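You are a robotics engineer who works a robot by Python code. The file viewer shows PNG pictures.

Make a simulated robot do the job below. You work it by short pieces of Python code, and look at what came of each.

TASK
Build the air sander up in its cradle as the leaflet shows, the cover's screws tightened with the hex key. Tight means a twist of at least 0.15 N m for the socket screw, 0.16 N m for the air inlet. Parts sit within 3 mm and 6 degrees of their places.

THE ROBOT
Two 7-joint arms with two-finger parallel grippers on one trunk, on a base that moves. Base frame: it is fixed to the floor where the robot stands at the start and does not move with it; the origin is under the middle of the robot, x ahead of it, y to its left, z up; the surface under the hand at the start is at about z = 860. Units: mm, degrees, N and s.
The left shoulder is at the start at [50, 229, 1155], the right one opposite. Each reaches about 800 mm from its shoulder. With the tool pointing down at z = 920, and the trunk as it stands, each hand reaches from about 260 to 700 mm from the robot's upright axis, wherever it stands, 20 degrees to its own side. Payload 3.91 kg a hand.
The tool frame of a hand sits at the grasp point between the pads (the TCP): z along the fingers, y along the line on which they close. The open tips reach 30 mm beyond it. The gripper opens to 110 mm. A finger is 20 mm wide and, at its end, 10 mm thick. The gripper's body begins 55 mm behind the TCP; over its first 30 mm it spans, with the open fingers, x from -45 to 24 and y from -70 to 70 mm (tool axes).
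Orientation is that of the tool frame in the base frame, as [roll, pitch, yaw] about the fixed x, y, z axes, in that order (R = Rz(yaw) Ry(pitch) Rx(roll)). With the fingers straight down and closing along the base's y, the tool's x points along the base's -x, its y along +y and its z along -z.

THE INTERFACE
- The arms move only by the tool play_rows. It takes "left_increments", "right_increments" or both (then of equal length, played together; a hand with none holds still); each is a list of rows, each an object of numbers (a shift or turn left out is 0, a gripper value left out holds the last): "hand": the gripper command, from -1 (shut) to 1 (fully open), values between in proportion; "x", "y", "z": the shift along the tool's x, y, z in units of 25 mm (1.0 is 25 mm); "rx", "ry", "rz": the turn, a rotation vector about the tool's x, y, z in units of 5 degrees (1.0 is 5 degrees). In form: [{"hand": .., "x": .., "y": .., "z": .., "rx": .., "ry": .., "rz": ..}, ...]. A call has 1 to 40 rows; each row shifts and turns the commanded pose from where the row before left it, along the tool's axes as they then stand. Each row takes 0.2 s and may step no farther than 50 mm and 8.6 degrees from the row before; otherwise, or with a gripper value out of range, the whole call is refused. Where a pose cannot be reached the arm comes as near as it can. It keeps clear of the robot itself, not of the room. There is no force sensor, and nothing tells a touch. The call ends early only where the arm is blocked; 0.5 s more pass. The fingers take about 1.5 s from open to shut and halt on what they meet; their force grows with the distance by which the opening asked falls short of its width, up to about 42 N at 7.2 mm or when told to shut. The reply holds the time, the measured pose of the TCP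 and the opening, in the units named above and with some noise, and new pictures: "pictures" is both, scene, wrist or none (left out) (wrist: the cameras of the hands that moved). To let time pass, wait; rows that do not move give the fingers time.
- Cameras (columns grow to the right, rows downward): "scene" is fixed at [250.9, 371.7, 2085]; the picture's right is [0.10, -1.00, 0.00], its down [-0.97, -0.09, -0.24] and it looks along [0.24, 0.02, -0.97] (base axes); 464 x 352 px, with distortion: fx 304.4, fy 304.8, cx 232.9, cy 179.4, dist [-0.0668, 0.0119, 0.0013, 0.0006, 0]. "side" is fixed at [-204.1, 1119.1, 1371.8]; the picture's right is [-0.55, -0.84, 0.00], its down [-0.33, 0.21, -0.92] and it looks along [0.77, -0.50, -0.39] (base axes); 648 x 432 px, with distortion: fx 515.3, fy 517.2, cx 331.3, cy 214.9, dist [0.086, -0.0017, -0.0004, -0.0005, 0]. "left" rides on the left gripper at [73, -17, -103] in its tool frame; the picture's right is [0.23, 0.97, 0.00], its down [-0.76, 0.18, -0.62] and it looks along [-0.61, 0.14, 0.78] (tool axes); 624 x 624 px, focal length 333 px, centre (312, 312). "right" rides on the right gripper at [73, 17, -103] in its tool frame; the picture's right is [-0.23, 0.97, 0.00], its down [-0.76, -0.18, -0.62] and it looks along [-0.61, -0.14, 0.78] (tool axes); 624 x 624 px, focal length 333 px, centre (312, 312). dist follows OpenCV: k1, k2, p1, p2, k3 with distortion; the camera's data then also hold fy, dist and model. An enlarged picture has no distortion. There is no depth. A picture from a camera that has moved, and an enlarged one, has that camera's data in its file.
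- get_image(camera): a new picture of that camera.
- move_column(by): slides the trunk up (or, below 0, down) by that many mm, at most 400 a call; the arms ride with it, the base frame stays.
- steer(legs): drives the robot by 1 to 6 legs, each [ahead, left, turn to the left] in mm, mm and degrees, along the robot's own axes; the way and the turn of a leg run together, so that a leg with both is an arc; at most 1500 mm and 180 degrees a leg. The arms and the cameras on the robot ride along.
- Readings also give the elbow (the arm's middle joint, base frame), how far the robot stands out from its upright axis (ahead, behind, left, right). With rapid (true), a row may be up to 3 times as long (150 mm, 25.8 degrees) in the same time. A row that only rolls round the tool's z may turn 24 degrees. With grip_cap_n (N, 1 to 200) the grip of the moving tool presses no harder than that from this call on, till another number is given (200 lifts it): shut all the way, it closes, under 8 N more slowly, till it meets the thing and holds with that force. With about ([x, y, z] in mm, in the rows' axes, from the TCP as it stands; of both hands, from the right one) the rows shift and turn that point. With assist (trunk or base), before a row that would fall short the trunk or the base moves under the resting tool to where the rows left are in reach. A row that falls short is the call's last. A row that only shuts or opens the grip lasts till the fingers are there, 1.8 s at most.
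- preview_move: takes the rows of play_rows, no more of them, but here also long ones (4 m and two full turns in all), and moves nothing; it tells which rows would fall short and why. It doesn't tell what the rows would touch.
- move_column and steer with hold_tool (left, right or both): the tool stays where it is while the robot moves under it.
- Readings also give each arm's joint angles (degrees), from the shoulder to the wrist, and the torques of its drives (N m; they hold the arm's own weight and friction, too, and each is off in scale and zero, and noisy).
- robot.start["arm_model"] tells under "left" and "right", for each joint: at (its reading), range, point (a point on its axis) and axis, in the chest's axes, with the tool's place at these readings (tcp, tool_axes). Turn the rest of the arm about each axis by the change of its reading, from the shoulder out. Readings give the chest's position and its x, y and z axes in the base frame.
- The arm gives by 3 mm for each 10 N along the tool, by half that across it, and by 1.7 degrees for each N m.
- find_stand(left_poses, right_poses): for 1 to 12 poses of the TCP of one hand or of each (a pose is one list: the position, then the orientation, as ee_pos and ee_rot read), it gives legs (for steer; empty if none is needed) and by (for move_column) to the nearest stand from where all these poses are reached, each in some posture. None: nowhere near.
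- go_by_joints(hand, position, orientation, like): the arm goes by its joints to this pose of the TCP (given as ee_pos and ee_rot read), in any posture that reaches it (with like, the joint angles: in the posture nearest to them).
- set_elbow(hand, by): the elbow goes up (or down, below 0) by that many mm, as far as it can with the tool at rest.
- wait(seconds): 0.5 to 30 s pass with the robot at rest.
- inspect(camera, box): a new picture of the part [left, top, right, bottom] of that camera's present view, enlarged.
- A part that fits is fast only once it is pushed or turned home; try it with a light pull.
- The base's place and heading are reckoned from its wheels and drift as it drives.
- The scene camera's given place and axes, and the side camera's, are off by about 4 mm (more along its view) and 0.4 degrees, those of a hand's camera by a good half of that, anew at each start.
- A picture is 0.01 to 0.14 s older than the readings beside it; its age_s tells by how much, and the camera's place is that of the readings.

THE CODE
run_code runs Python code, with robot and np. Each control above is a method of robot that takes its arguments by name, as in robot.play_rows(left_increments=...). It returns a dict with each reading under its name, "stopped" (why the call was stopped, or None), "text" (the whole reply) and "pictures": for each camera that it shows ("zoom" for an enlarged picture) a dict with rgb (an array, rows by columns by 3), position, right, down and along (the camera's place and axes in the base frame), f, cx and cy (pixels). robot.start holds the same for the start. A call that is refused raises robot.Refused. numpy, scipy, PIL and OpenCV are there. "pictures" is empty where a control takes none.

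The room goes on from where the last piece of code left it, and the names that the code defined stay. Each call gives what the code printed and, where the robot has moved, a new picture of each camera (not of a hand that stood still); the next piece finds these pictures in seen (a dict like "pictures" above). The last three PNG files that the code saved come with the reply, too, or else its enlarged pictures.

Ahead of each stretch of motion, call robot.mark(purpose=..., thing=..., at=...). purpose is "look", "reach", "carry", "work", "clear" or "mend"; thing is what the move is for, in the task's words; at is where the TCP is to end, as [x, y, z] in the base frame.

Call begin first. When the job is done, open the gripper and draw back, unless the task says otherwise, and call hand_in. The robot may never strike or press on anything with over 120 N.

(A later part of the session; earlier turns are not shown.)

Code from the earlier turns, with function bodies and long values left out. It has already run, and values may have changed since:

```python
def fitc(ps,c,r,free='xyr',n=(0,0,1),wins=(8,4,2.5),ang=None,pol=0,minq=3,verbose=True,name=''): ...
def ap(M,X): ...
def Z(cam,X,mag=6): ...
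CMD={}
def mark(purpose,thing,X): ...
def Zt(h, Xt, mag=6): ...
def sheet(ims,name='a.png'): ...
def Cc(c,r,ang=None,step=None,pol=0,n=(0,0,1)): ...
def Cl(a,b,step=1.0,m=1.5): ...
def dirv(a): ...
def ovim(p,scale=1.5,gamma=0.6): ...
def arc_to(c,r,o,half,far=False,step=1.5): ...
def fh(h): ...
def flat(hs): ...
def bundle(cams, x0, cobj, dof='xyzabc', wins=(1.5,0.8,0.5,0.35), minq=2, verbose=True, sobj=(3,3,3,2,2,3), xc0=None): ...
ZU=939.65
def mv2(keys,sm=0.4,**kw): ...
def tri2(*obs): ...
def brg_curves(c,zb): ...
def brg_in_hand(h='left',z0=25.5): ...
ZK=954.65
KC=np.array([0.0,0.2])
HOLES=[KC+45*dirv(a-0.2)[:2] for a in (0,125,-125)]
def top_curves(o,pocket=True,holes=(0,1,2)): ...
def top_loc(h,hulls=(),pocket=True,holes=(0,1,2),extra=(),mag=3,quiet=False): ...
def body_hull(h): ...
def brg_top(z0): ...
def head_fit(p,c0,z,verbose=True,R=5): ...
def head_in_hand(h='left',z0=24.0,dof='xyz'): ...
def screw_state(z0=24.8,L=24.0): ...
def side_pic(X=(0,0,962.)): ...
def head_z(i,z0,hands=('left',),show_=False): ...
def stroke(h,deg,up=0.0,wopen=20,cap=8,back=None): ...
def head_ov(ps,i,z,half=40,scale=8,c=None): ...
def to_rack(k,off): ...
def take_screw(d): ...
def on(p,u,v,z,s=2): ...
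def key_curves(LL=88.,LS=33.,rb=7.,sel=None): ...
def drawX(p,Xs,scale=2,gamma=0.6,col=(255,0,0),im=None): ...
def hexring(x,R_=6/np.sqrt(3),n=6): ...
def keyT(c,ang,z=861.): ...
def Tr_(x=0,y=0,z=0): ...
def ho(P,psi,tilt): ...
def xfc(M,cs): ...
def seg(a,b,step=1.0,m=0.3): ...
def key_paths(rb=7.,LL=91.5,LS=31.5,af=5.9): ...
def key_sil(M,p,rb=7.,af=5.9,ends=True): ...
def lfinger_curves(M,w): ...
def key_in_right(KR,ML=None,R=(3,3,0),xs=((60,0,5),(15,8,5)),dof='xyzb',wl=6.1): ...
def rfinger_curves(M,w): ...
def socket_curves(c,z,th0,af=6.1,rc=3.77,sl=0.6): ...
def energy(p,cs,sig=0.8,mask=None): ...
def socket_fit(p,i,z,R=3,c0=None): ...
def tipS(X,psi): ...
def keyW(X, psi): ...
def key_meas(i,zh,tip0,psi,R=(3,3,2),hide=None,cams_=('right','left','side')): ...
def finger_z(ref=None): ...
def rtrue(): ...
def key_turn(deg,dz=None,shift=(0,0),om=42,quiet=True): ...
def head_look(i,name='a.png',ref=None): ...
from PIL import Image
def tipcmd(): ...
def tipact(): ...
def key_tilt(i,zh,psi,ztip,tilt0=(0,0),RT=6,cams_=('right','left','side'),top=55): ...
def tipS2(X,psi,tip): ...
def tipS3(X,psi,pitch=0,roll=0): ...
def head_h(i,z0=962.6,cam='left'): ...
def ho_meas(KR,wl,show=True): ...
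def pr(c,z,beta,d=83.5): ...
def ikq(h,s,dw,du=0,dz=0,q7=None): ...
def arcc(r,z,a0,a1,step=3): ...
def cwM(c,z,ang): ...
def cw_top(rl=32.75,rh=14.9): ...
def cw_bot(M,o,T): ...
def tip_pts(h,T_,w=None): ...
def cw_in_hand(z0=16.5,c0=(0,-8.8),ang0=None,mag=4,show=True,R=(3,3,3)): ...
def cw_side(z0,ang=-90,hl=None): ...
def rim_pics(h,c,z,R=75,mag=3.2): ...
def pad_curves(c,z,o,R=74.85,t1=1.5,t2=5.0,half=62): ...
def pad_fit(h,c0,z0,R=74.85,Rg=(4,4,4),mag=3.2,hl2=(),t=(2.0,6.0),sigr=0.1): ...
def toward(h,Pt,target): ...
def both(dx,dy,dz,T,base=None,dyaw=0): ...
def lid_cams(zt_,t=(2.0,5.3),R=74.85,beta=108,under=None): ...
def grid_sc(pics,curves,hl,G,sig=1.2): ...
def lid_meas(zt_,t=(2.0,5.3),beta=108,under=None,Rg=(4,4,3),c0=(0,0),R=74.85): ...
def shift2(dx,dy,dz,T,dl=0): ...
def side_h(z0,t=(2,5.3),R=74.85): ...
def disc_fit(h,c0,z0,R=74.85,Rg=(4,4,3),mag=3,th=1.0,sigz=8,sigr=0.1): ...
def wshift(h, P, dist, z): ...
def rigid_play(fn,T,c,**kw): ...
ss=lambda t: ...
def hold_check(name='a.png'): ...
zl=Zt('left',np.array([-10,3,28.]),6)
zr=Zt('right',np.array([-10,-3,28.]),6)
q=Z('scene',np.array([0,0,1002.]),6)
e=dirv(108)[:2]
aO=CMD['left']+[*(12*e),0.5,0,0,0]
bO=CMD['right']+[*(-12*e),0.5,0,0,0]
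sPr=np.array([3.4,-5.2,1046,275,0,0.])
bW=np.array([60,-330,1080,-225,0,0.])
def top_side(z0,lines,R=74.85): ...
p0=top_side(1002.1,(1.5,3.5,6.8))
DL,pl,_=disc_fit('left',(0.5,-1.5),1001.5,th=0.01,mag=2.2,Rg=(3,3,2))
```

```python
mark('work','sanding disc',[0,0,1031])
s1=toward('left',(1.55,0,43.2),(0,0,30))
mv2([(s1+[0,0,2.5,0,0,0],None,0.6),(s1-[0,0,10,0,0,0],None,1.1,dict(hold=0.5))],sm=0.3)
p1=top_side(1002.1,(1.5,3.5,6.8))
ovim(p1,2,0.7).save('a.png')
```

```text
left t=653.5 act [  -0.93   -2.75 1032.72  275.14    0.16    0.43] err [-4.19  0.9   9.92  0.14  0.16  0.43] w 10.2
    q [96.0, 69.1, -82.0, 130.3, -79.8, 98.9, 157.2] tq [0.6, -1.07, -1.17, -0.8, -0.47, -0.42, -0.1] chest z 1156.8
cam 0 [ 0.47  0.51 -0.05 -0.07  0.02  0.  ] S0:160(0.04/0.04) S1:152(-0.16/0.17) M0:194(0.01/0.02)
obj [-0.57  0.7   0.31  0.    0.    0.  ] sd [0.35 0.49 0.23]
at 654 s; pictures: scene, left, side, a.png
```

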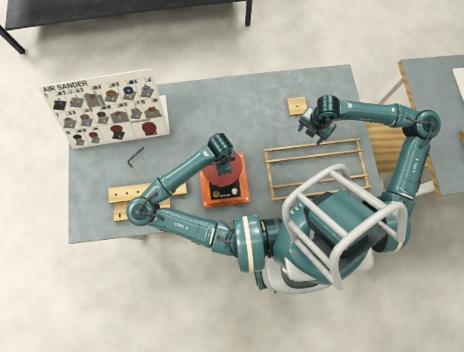

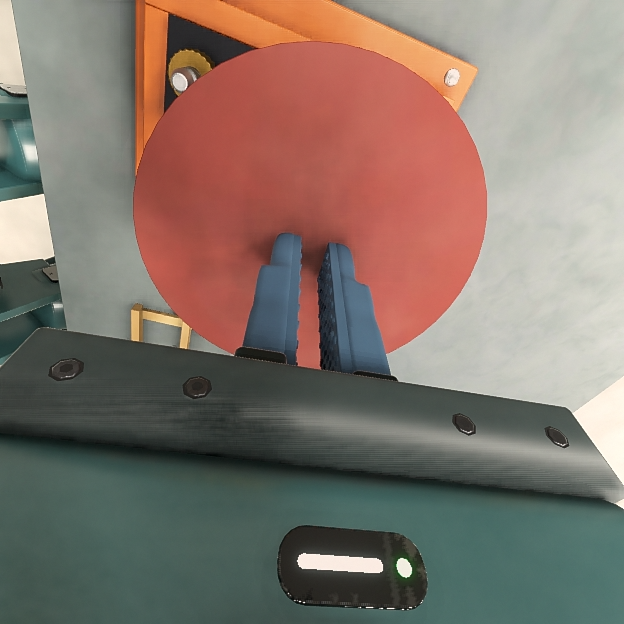

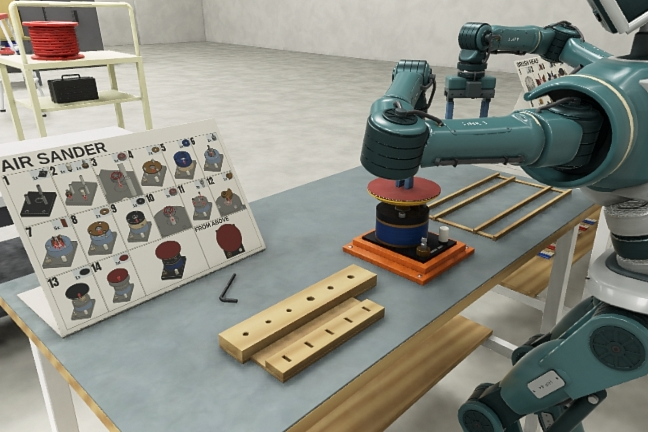

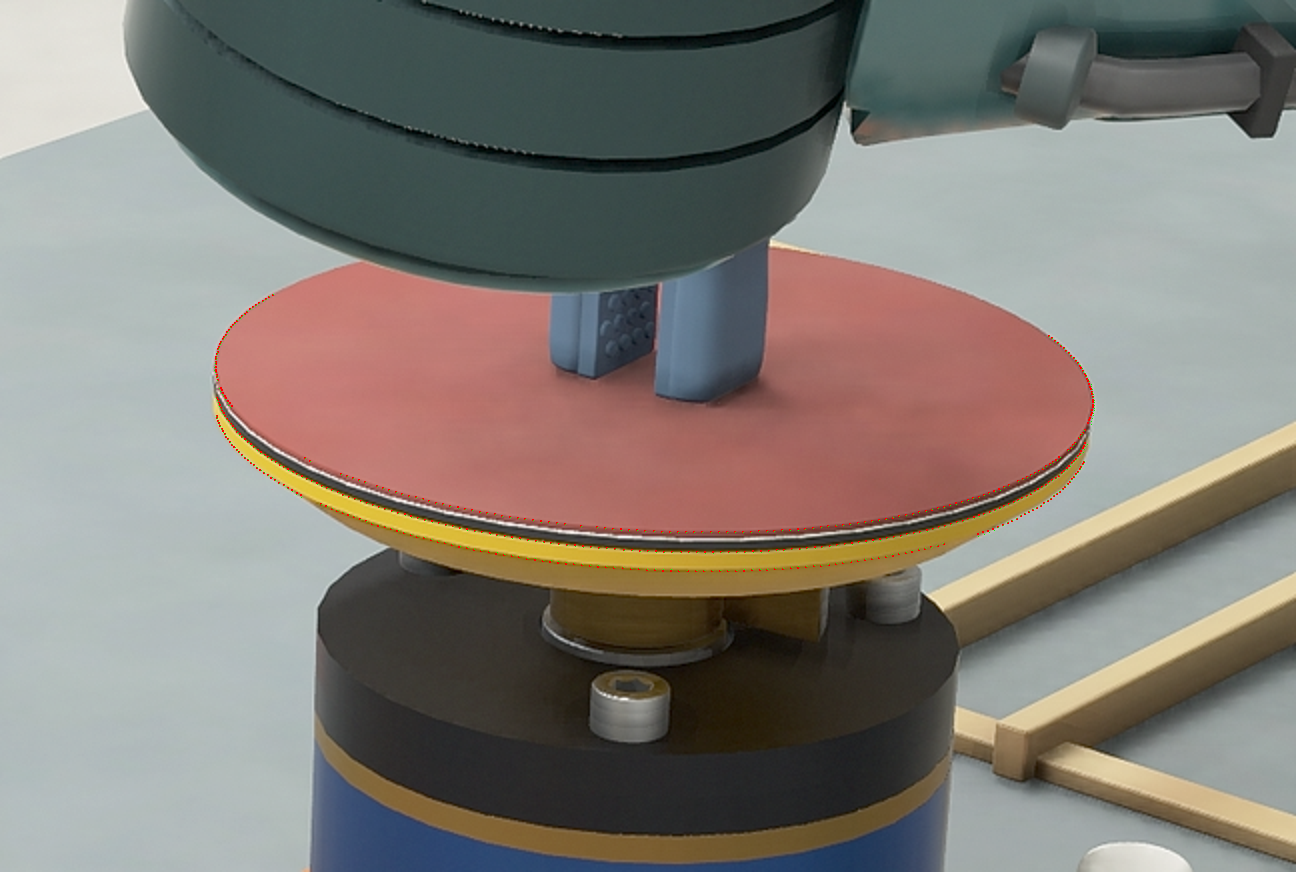

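```python
s2=CMD['left'].copy(); s3=s2+[0,0,8.6,0,0,0]; dd=np.array([0.81,0.59])
mv2([(s3,None,0.7),(s3+[*(3.6*dd),0,0,0,0],None,0.7)],sm=0.2)
p2=top_side(1002.1,(1.5,3.5,6.8))
DL2,pl,_=disc_fit('left',(0.3,-1.1),1002,th=0.01,mag=2.2,Rg=(3,3,2))
ovim(p2,2,0.7).save('a.png')
```

```text
left t=655.4 act [   2.05   -1.3  1032.64  274.94    0.04   -0.03] err [-4.14  0.24  1.24 -0.06  0.04 -0.03] w 9.3
    q [96.0, 68.9, -81.9, 129.6, -79.3, 99.2, 156.7] tq [5.75, -0.41, 3.32, -2.19, -1.32, -0.02, -0.11] chest z 1156.6
cam 0 [ 0.32  0.28  0.15 -0.08  0.01  0.  ] S0:64(0.03/0.23) S1:57(-0.06/0.26) M0:132(0.06/0.13)
obj [ 0.62  1.38 -0.22  0.    0.    0.  ] sd [0.45 0.61 0.29]
grid [([2.0, 0.0, 0.0], 1237)]
cam 0 [ 2.06  0.04 -0.29 -0.01  0.13  0.  ] S0:328(0.01/0.06) S1:141(0.00/0.06)
left [   2.36   -1.06 1001.71] in tool [ 0.19  0.35 30.93]
at 655 s; pictures: scene, side, a.png
```

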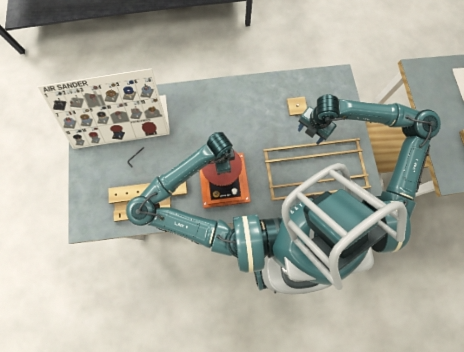

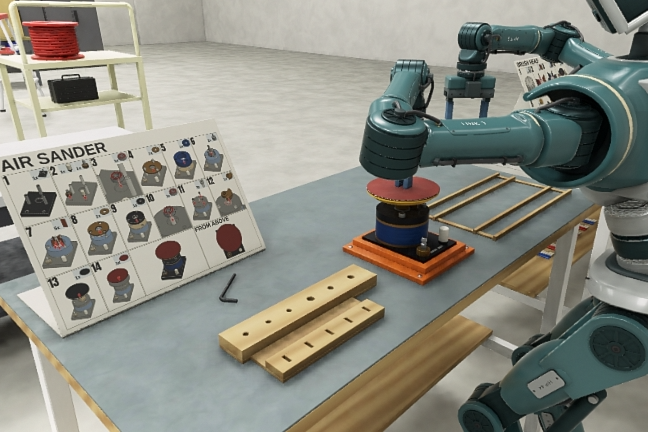

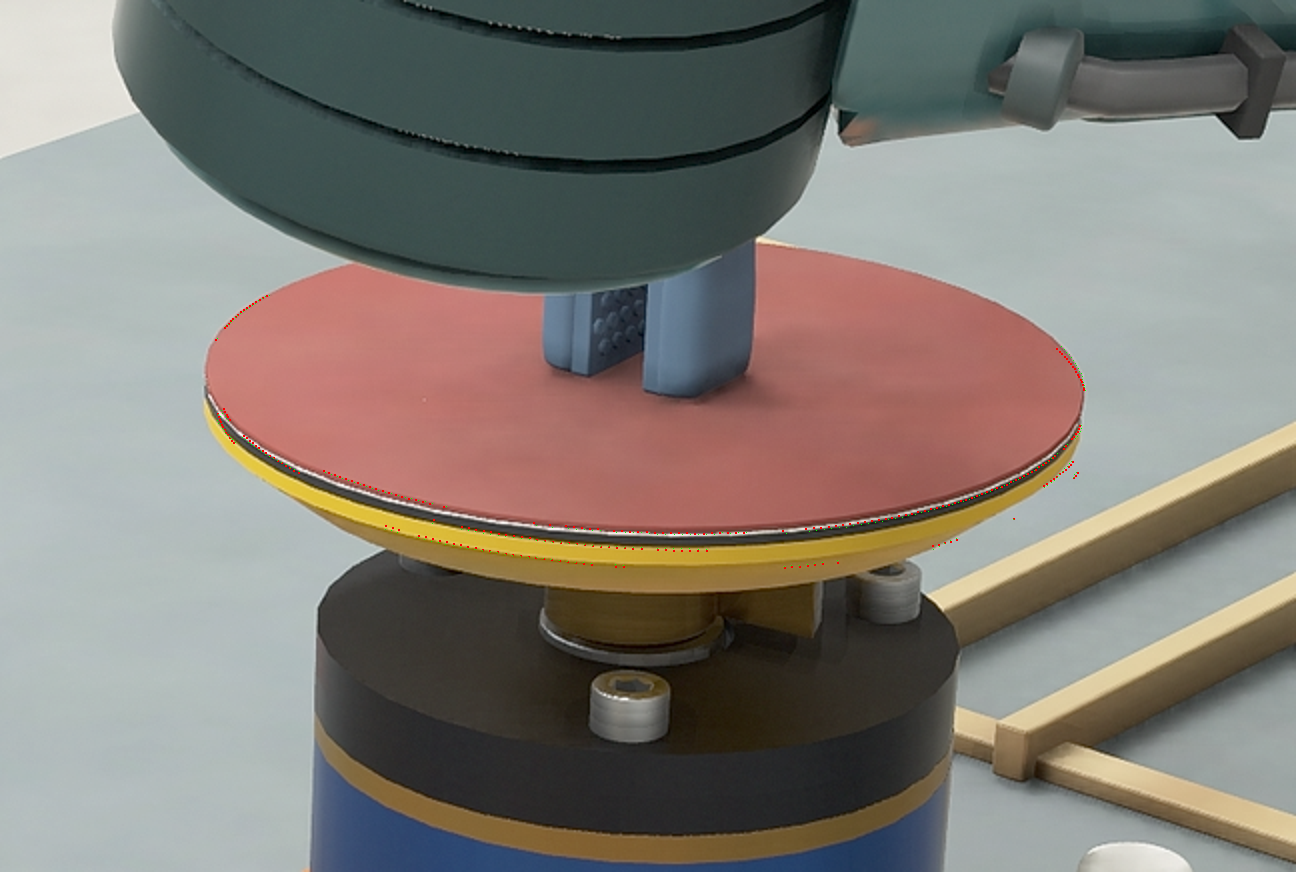

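```python
mv2([(s3+[*(-0.6*dd),0,0,0,0],None,0.8)],sm=0.2)
def pad_pose():
    p=side_pic((0,0,990.)); c=np.array([0,0,1002.1]); o=p['position']; R=74.85
    st=[arc_to((*KC,ZK),55.9,o,80),arc_to((*KC,ZU),55.9,o,70)]+[Cc((*HOLES[1],962.55),3.77,step=6)]
    for k in (-1,1):
        a=np.degrees(np.arctan2(o[1],o[0]))+k*86.8; q=55.85*dirv(a)[:2]; st.append(Cl(np.array([*q,925.]),np.array([*q,ZK])))
    mo=[Cc(c,R,ang=np.arange(10,240,1.))]+[arc_to((0,0,1002.1-tt),R,o,80,step=1) for tt in (3.5,7.0)]
    hl=flat(fh('left')+fh('right'))
    cm=dict(pics=[p],static=st,moving=mo,hs=hl,hm=hl,sig=(0.3,0.3,0.3,0.02,0.02,0.01),c=c)
    x,obs=bundle([cm],np.zeros(6),c,dof='xyab',wins=(2,1.4,1,0.7,0.5,0.35),minq=1.2,sobj=(3,3,0.5,2,2,1))
    return p
p3=pad_pose(); ovim(p3,2,0.7).save('a.png')
q=Z('scene',np.array([0,0,1002.]),6); ovim(q,1.5,0.7).save('b.png')
```

```text
left t=656.5 act [   0.53   -2.84 1031.91  275.1     0.25    0.1 ] err [-2.25  1.17  0.51  0.1   0.25  0.1 ] w 9.4
    q [96.0, 68.8, -81.8, 130.2, -79.5, 99.3, 157.4] tq [6.4, -0.47, 3.79, -0.4, -0.01, -0.27, 0.02] chest z 1156.9
cam 0 [ 0.26  0.4  -0.   -0.    0.    0.  ] S0:103(0.03/0.07) S1:94(-0.01/0.06) S2:38(-0.02/0.23) S3:27(0.01/0.05) S4:24(0.04/0.12) M0:184(0.03/0.04) M1:159(0.02/0.03) M2:139(-0.31/0.32)
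obj [ 0.25  0.23  0.   -0.1   0.01  0.  ] sd [0.12 0.16 0.06 0.05]
at 657 s; pictures: scene, side, a.png, b.png
```

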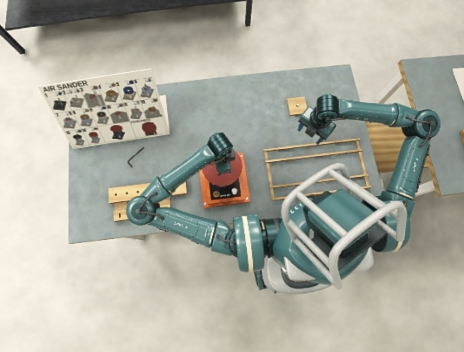

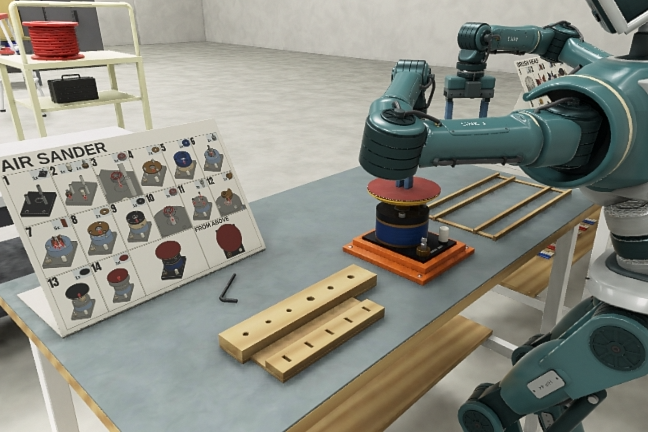

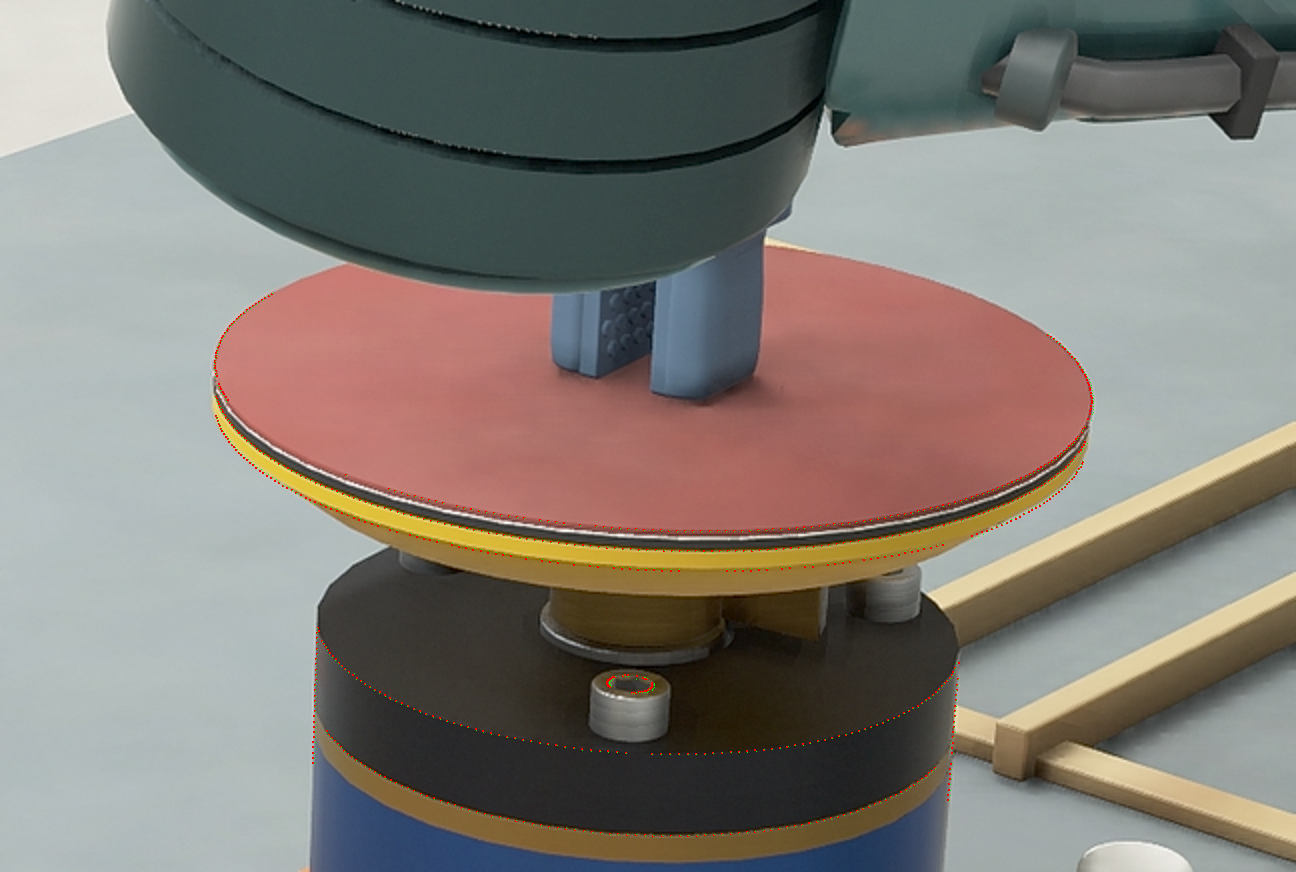

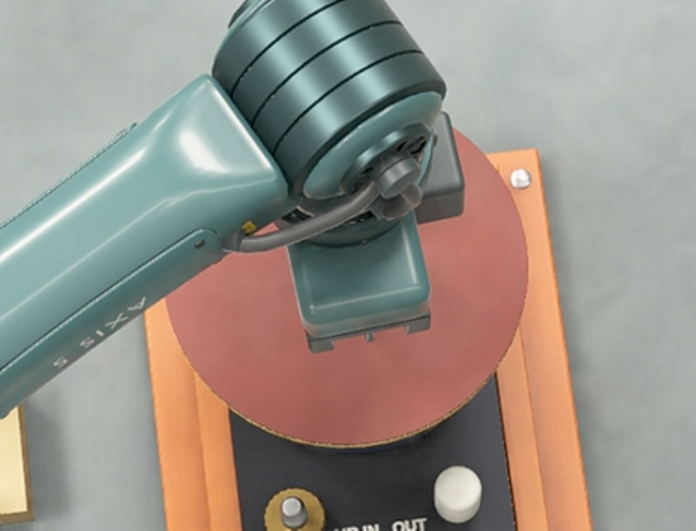

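```python
sEnd=np.array([40,170,1120,245,0,0.])
mark('clear','sanding disc',sEnd)
s4=CMD['left']+[0,0,40,0,0,0]
mv2([(s4,None,0.8),(sEnd,None,1.4,dict(w=90))],sm=0.4)
p4=pad_pose()
q=Z('scene',np.array([-15,0,960.]),6); r=robot.inspect(camera='side',box=[140,230,205,290])
ps=Z('side',np.array([-15,0,930.]),4)
sheet([ovim(ps,1.6,0.7),ovim(q,1.9,0.7)],'a.png'); Image.fromarray(r['pictures']['zoom']['rgb']).save('b.png')
```

```text
left t=659.6 act [  35.19  171.62 1119.36  245.08   -0.07   -0.1 ] err [-4.81  1.62 -0.64  0.08 -0.07 -0.1 ] w 90.3
    q [102.7, 80.6, -75.7, 104.0, -80.8, 115.5, 90.8] tq [6.73, -3.27, 6.14, -0.62, -0.03, 0.03, 0.02] chest z 1158.4
cam 0 [ 0.3   0.34 -0.03 -0.    0.    0.  ] S0:99(0.04/0.06) S1:94(-0.01/0.06) S2:39(-0.01/0.21) S3:27(0.01/0.05) S4:24(0.04/0.13) M0:192(0.01/0.03) M1:159(0.04/0.04) M2:139(-0.32/0.32)
obj [ 0.19  0.38  0.   -0.03  0.02  0.  ] sd [0.12 0.18 0.07 0.05]
at 660 s; pictures: scene, left, side, a.png, b.png
```

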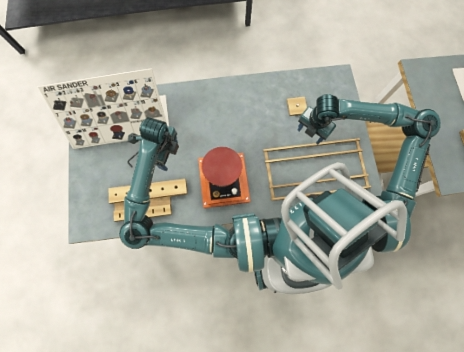

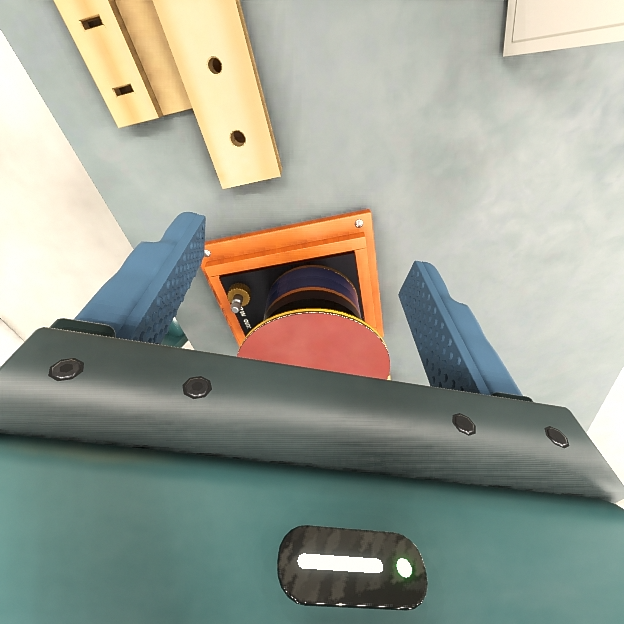

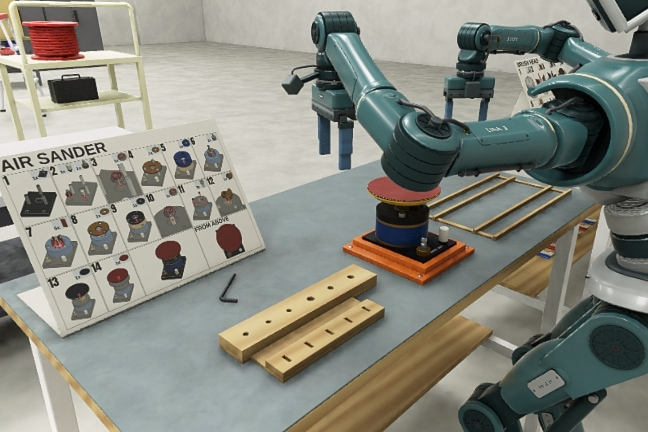

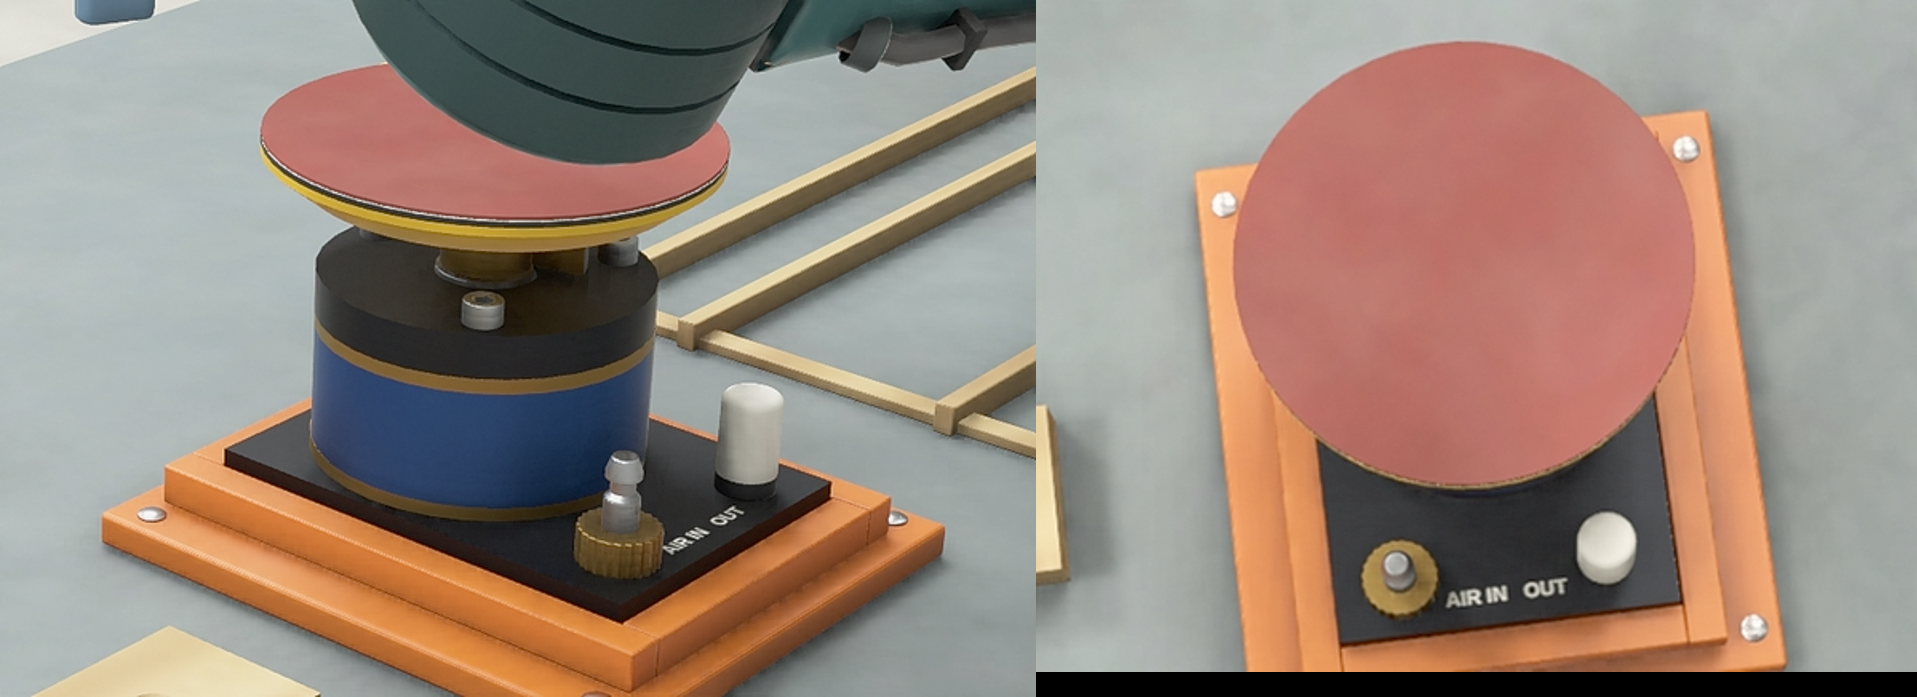

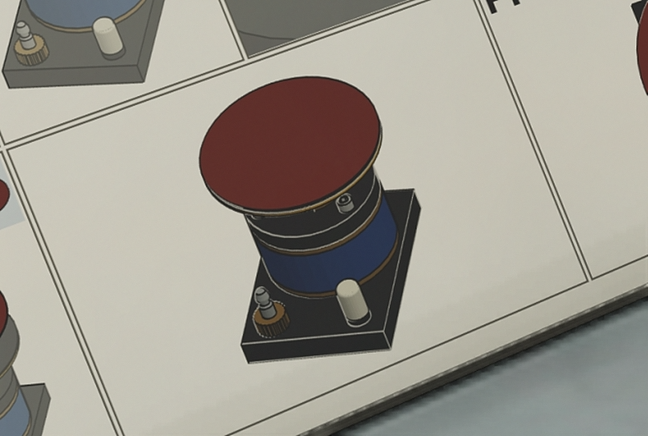

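```python
p=side_pic((0,0,965.)); cs=[]
for ang in (-90,):
    M=cwM((0,0.3),968.8,ang); cs+=[ap(M,np.linspace((11.5,-30.6,-12),(11.5,-30.6,0),14)),ap(M,np.linspace((8.9,-13,-12),(11.4,-30,-12),20))]
im=drawX(p,cs,scale=4,gamma=0.5).crop((900,650,1900,1150)); im.save('a.png')
s0_=Image.fromarray(robot.start['pictures']['scene']['rgb']); s1_=Image.fromarray(robot.get_image(camera='scene')['pictures']['scene']['rgb'])
sheet([s0_.resize((928,704),Image.BICUBIC),s1_.resize((928,704),Image.BICUBIC)],'b.png')
t0_=Image.fromarray(robot.start['pictures']['side']['rgb']); t1_=Image.fromarray(robot.get_image(camera='side')['pictures']['side']['rgb'])
sheet([t0_.resize((972,648),Image.BICUBIC),t1_.resize((972,648),Image.BICUBIC)],'c.png')
```

```text
at 660 s; pictures: a.png, b.png, c.png
```

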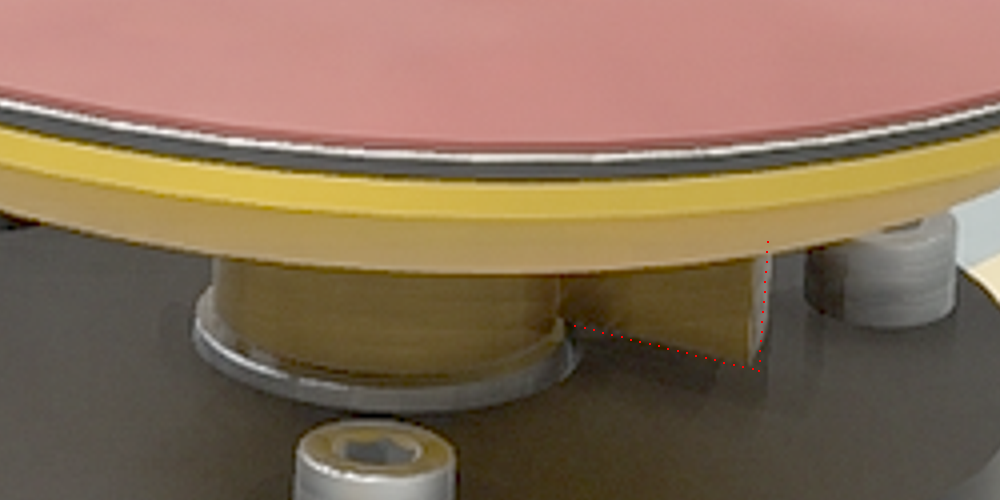

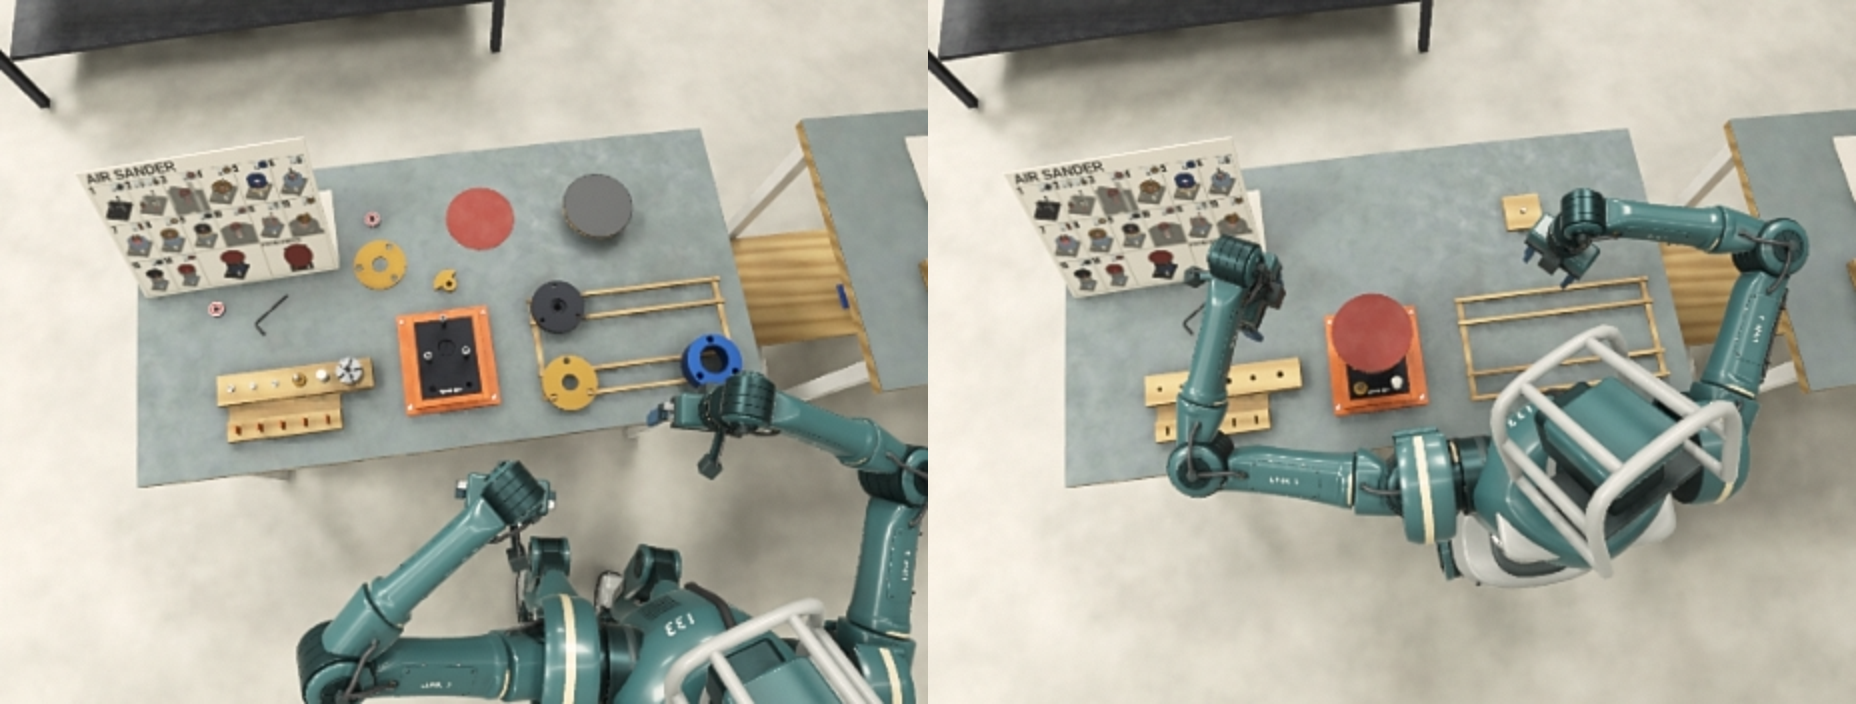

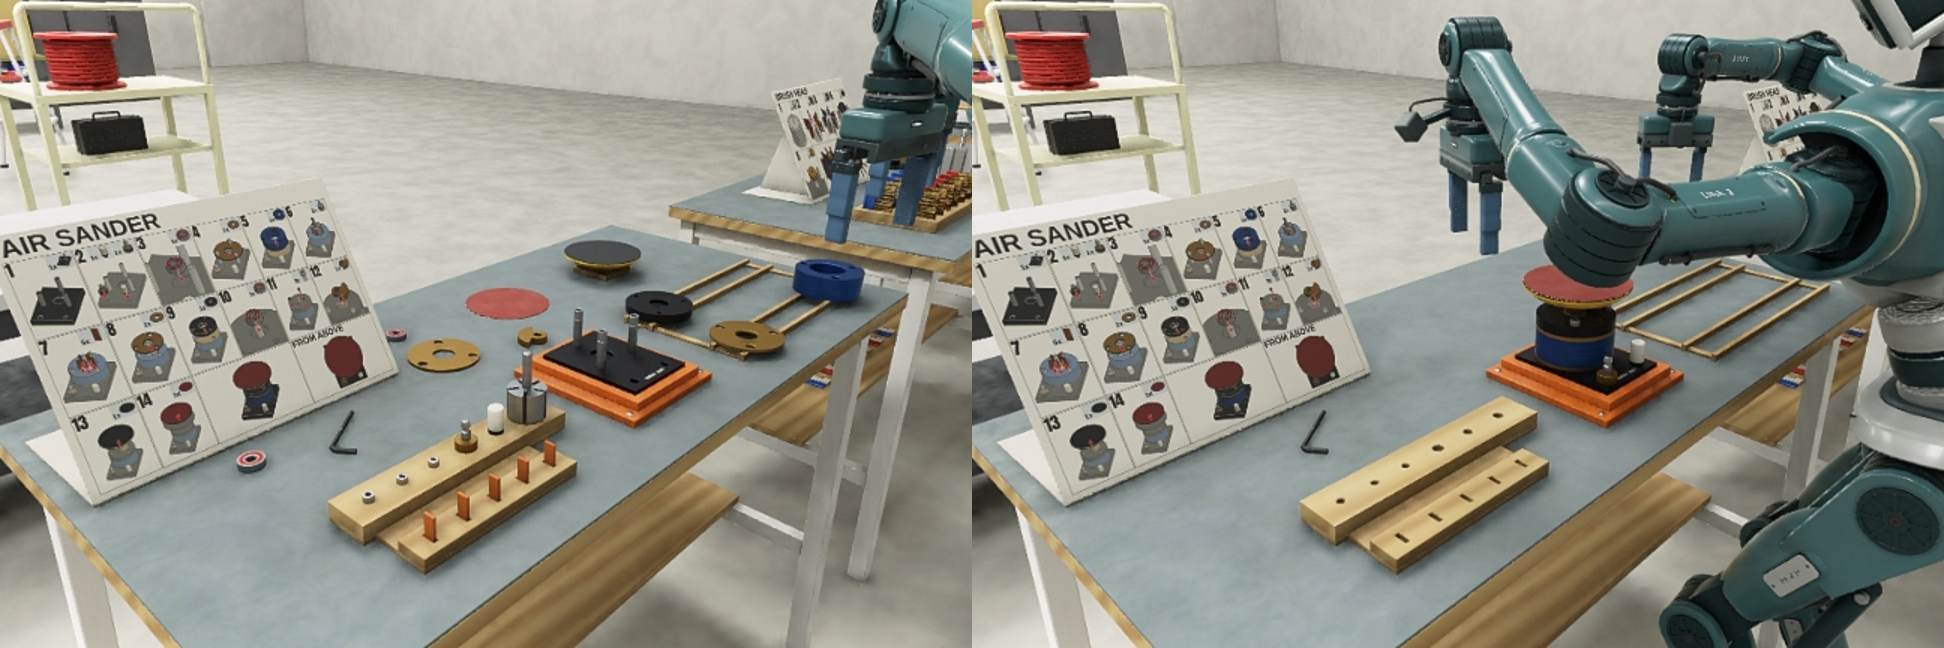

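Request:
hand_in()

```text
Handed in.
```

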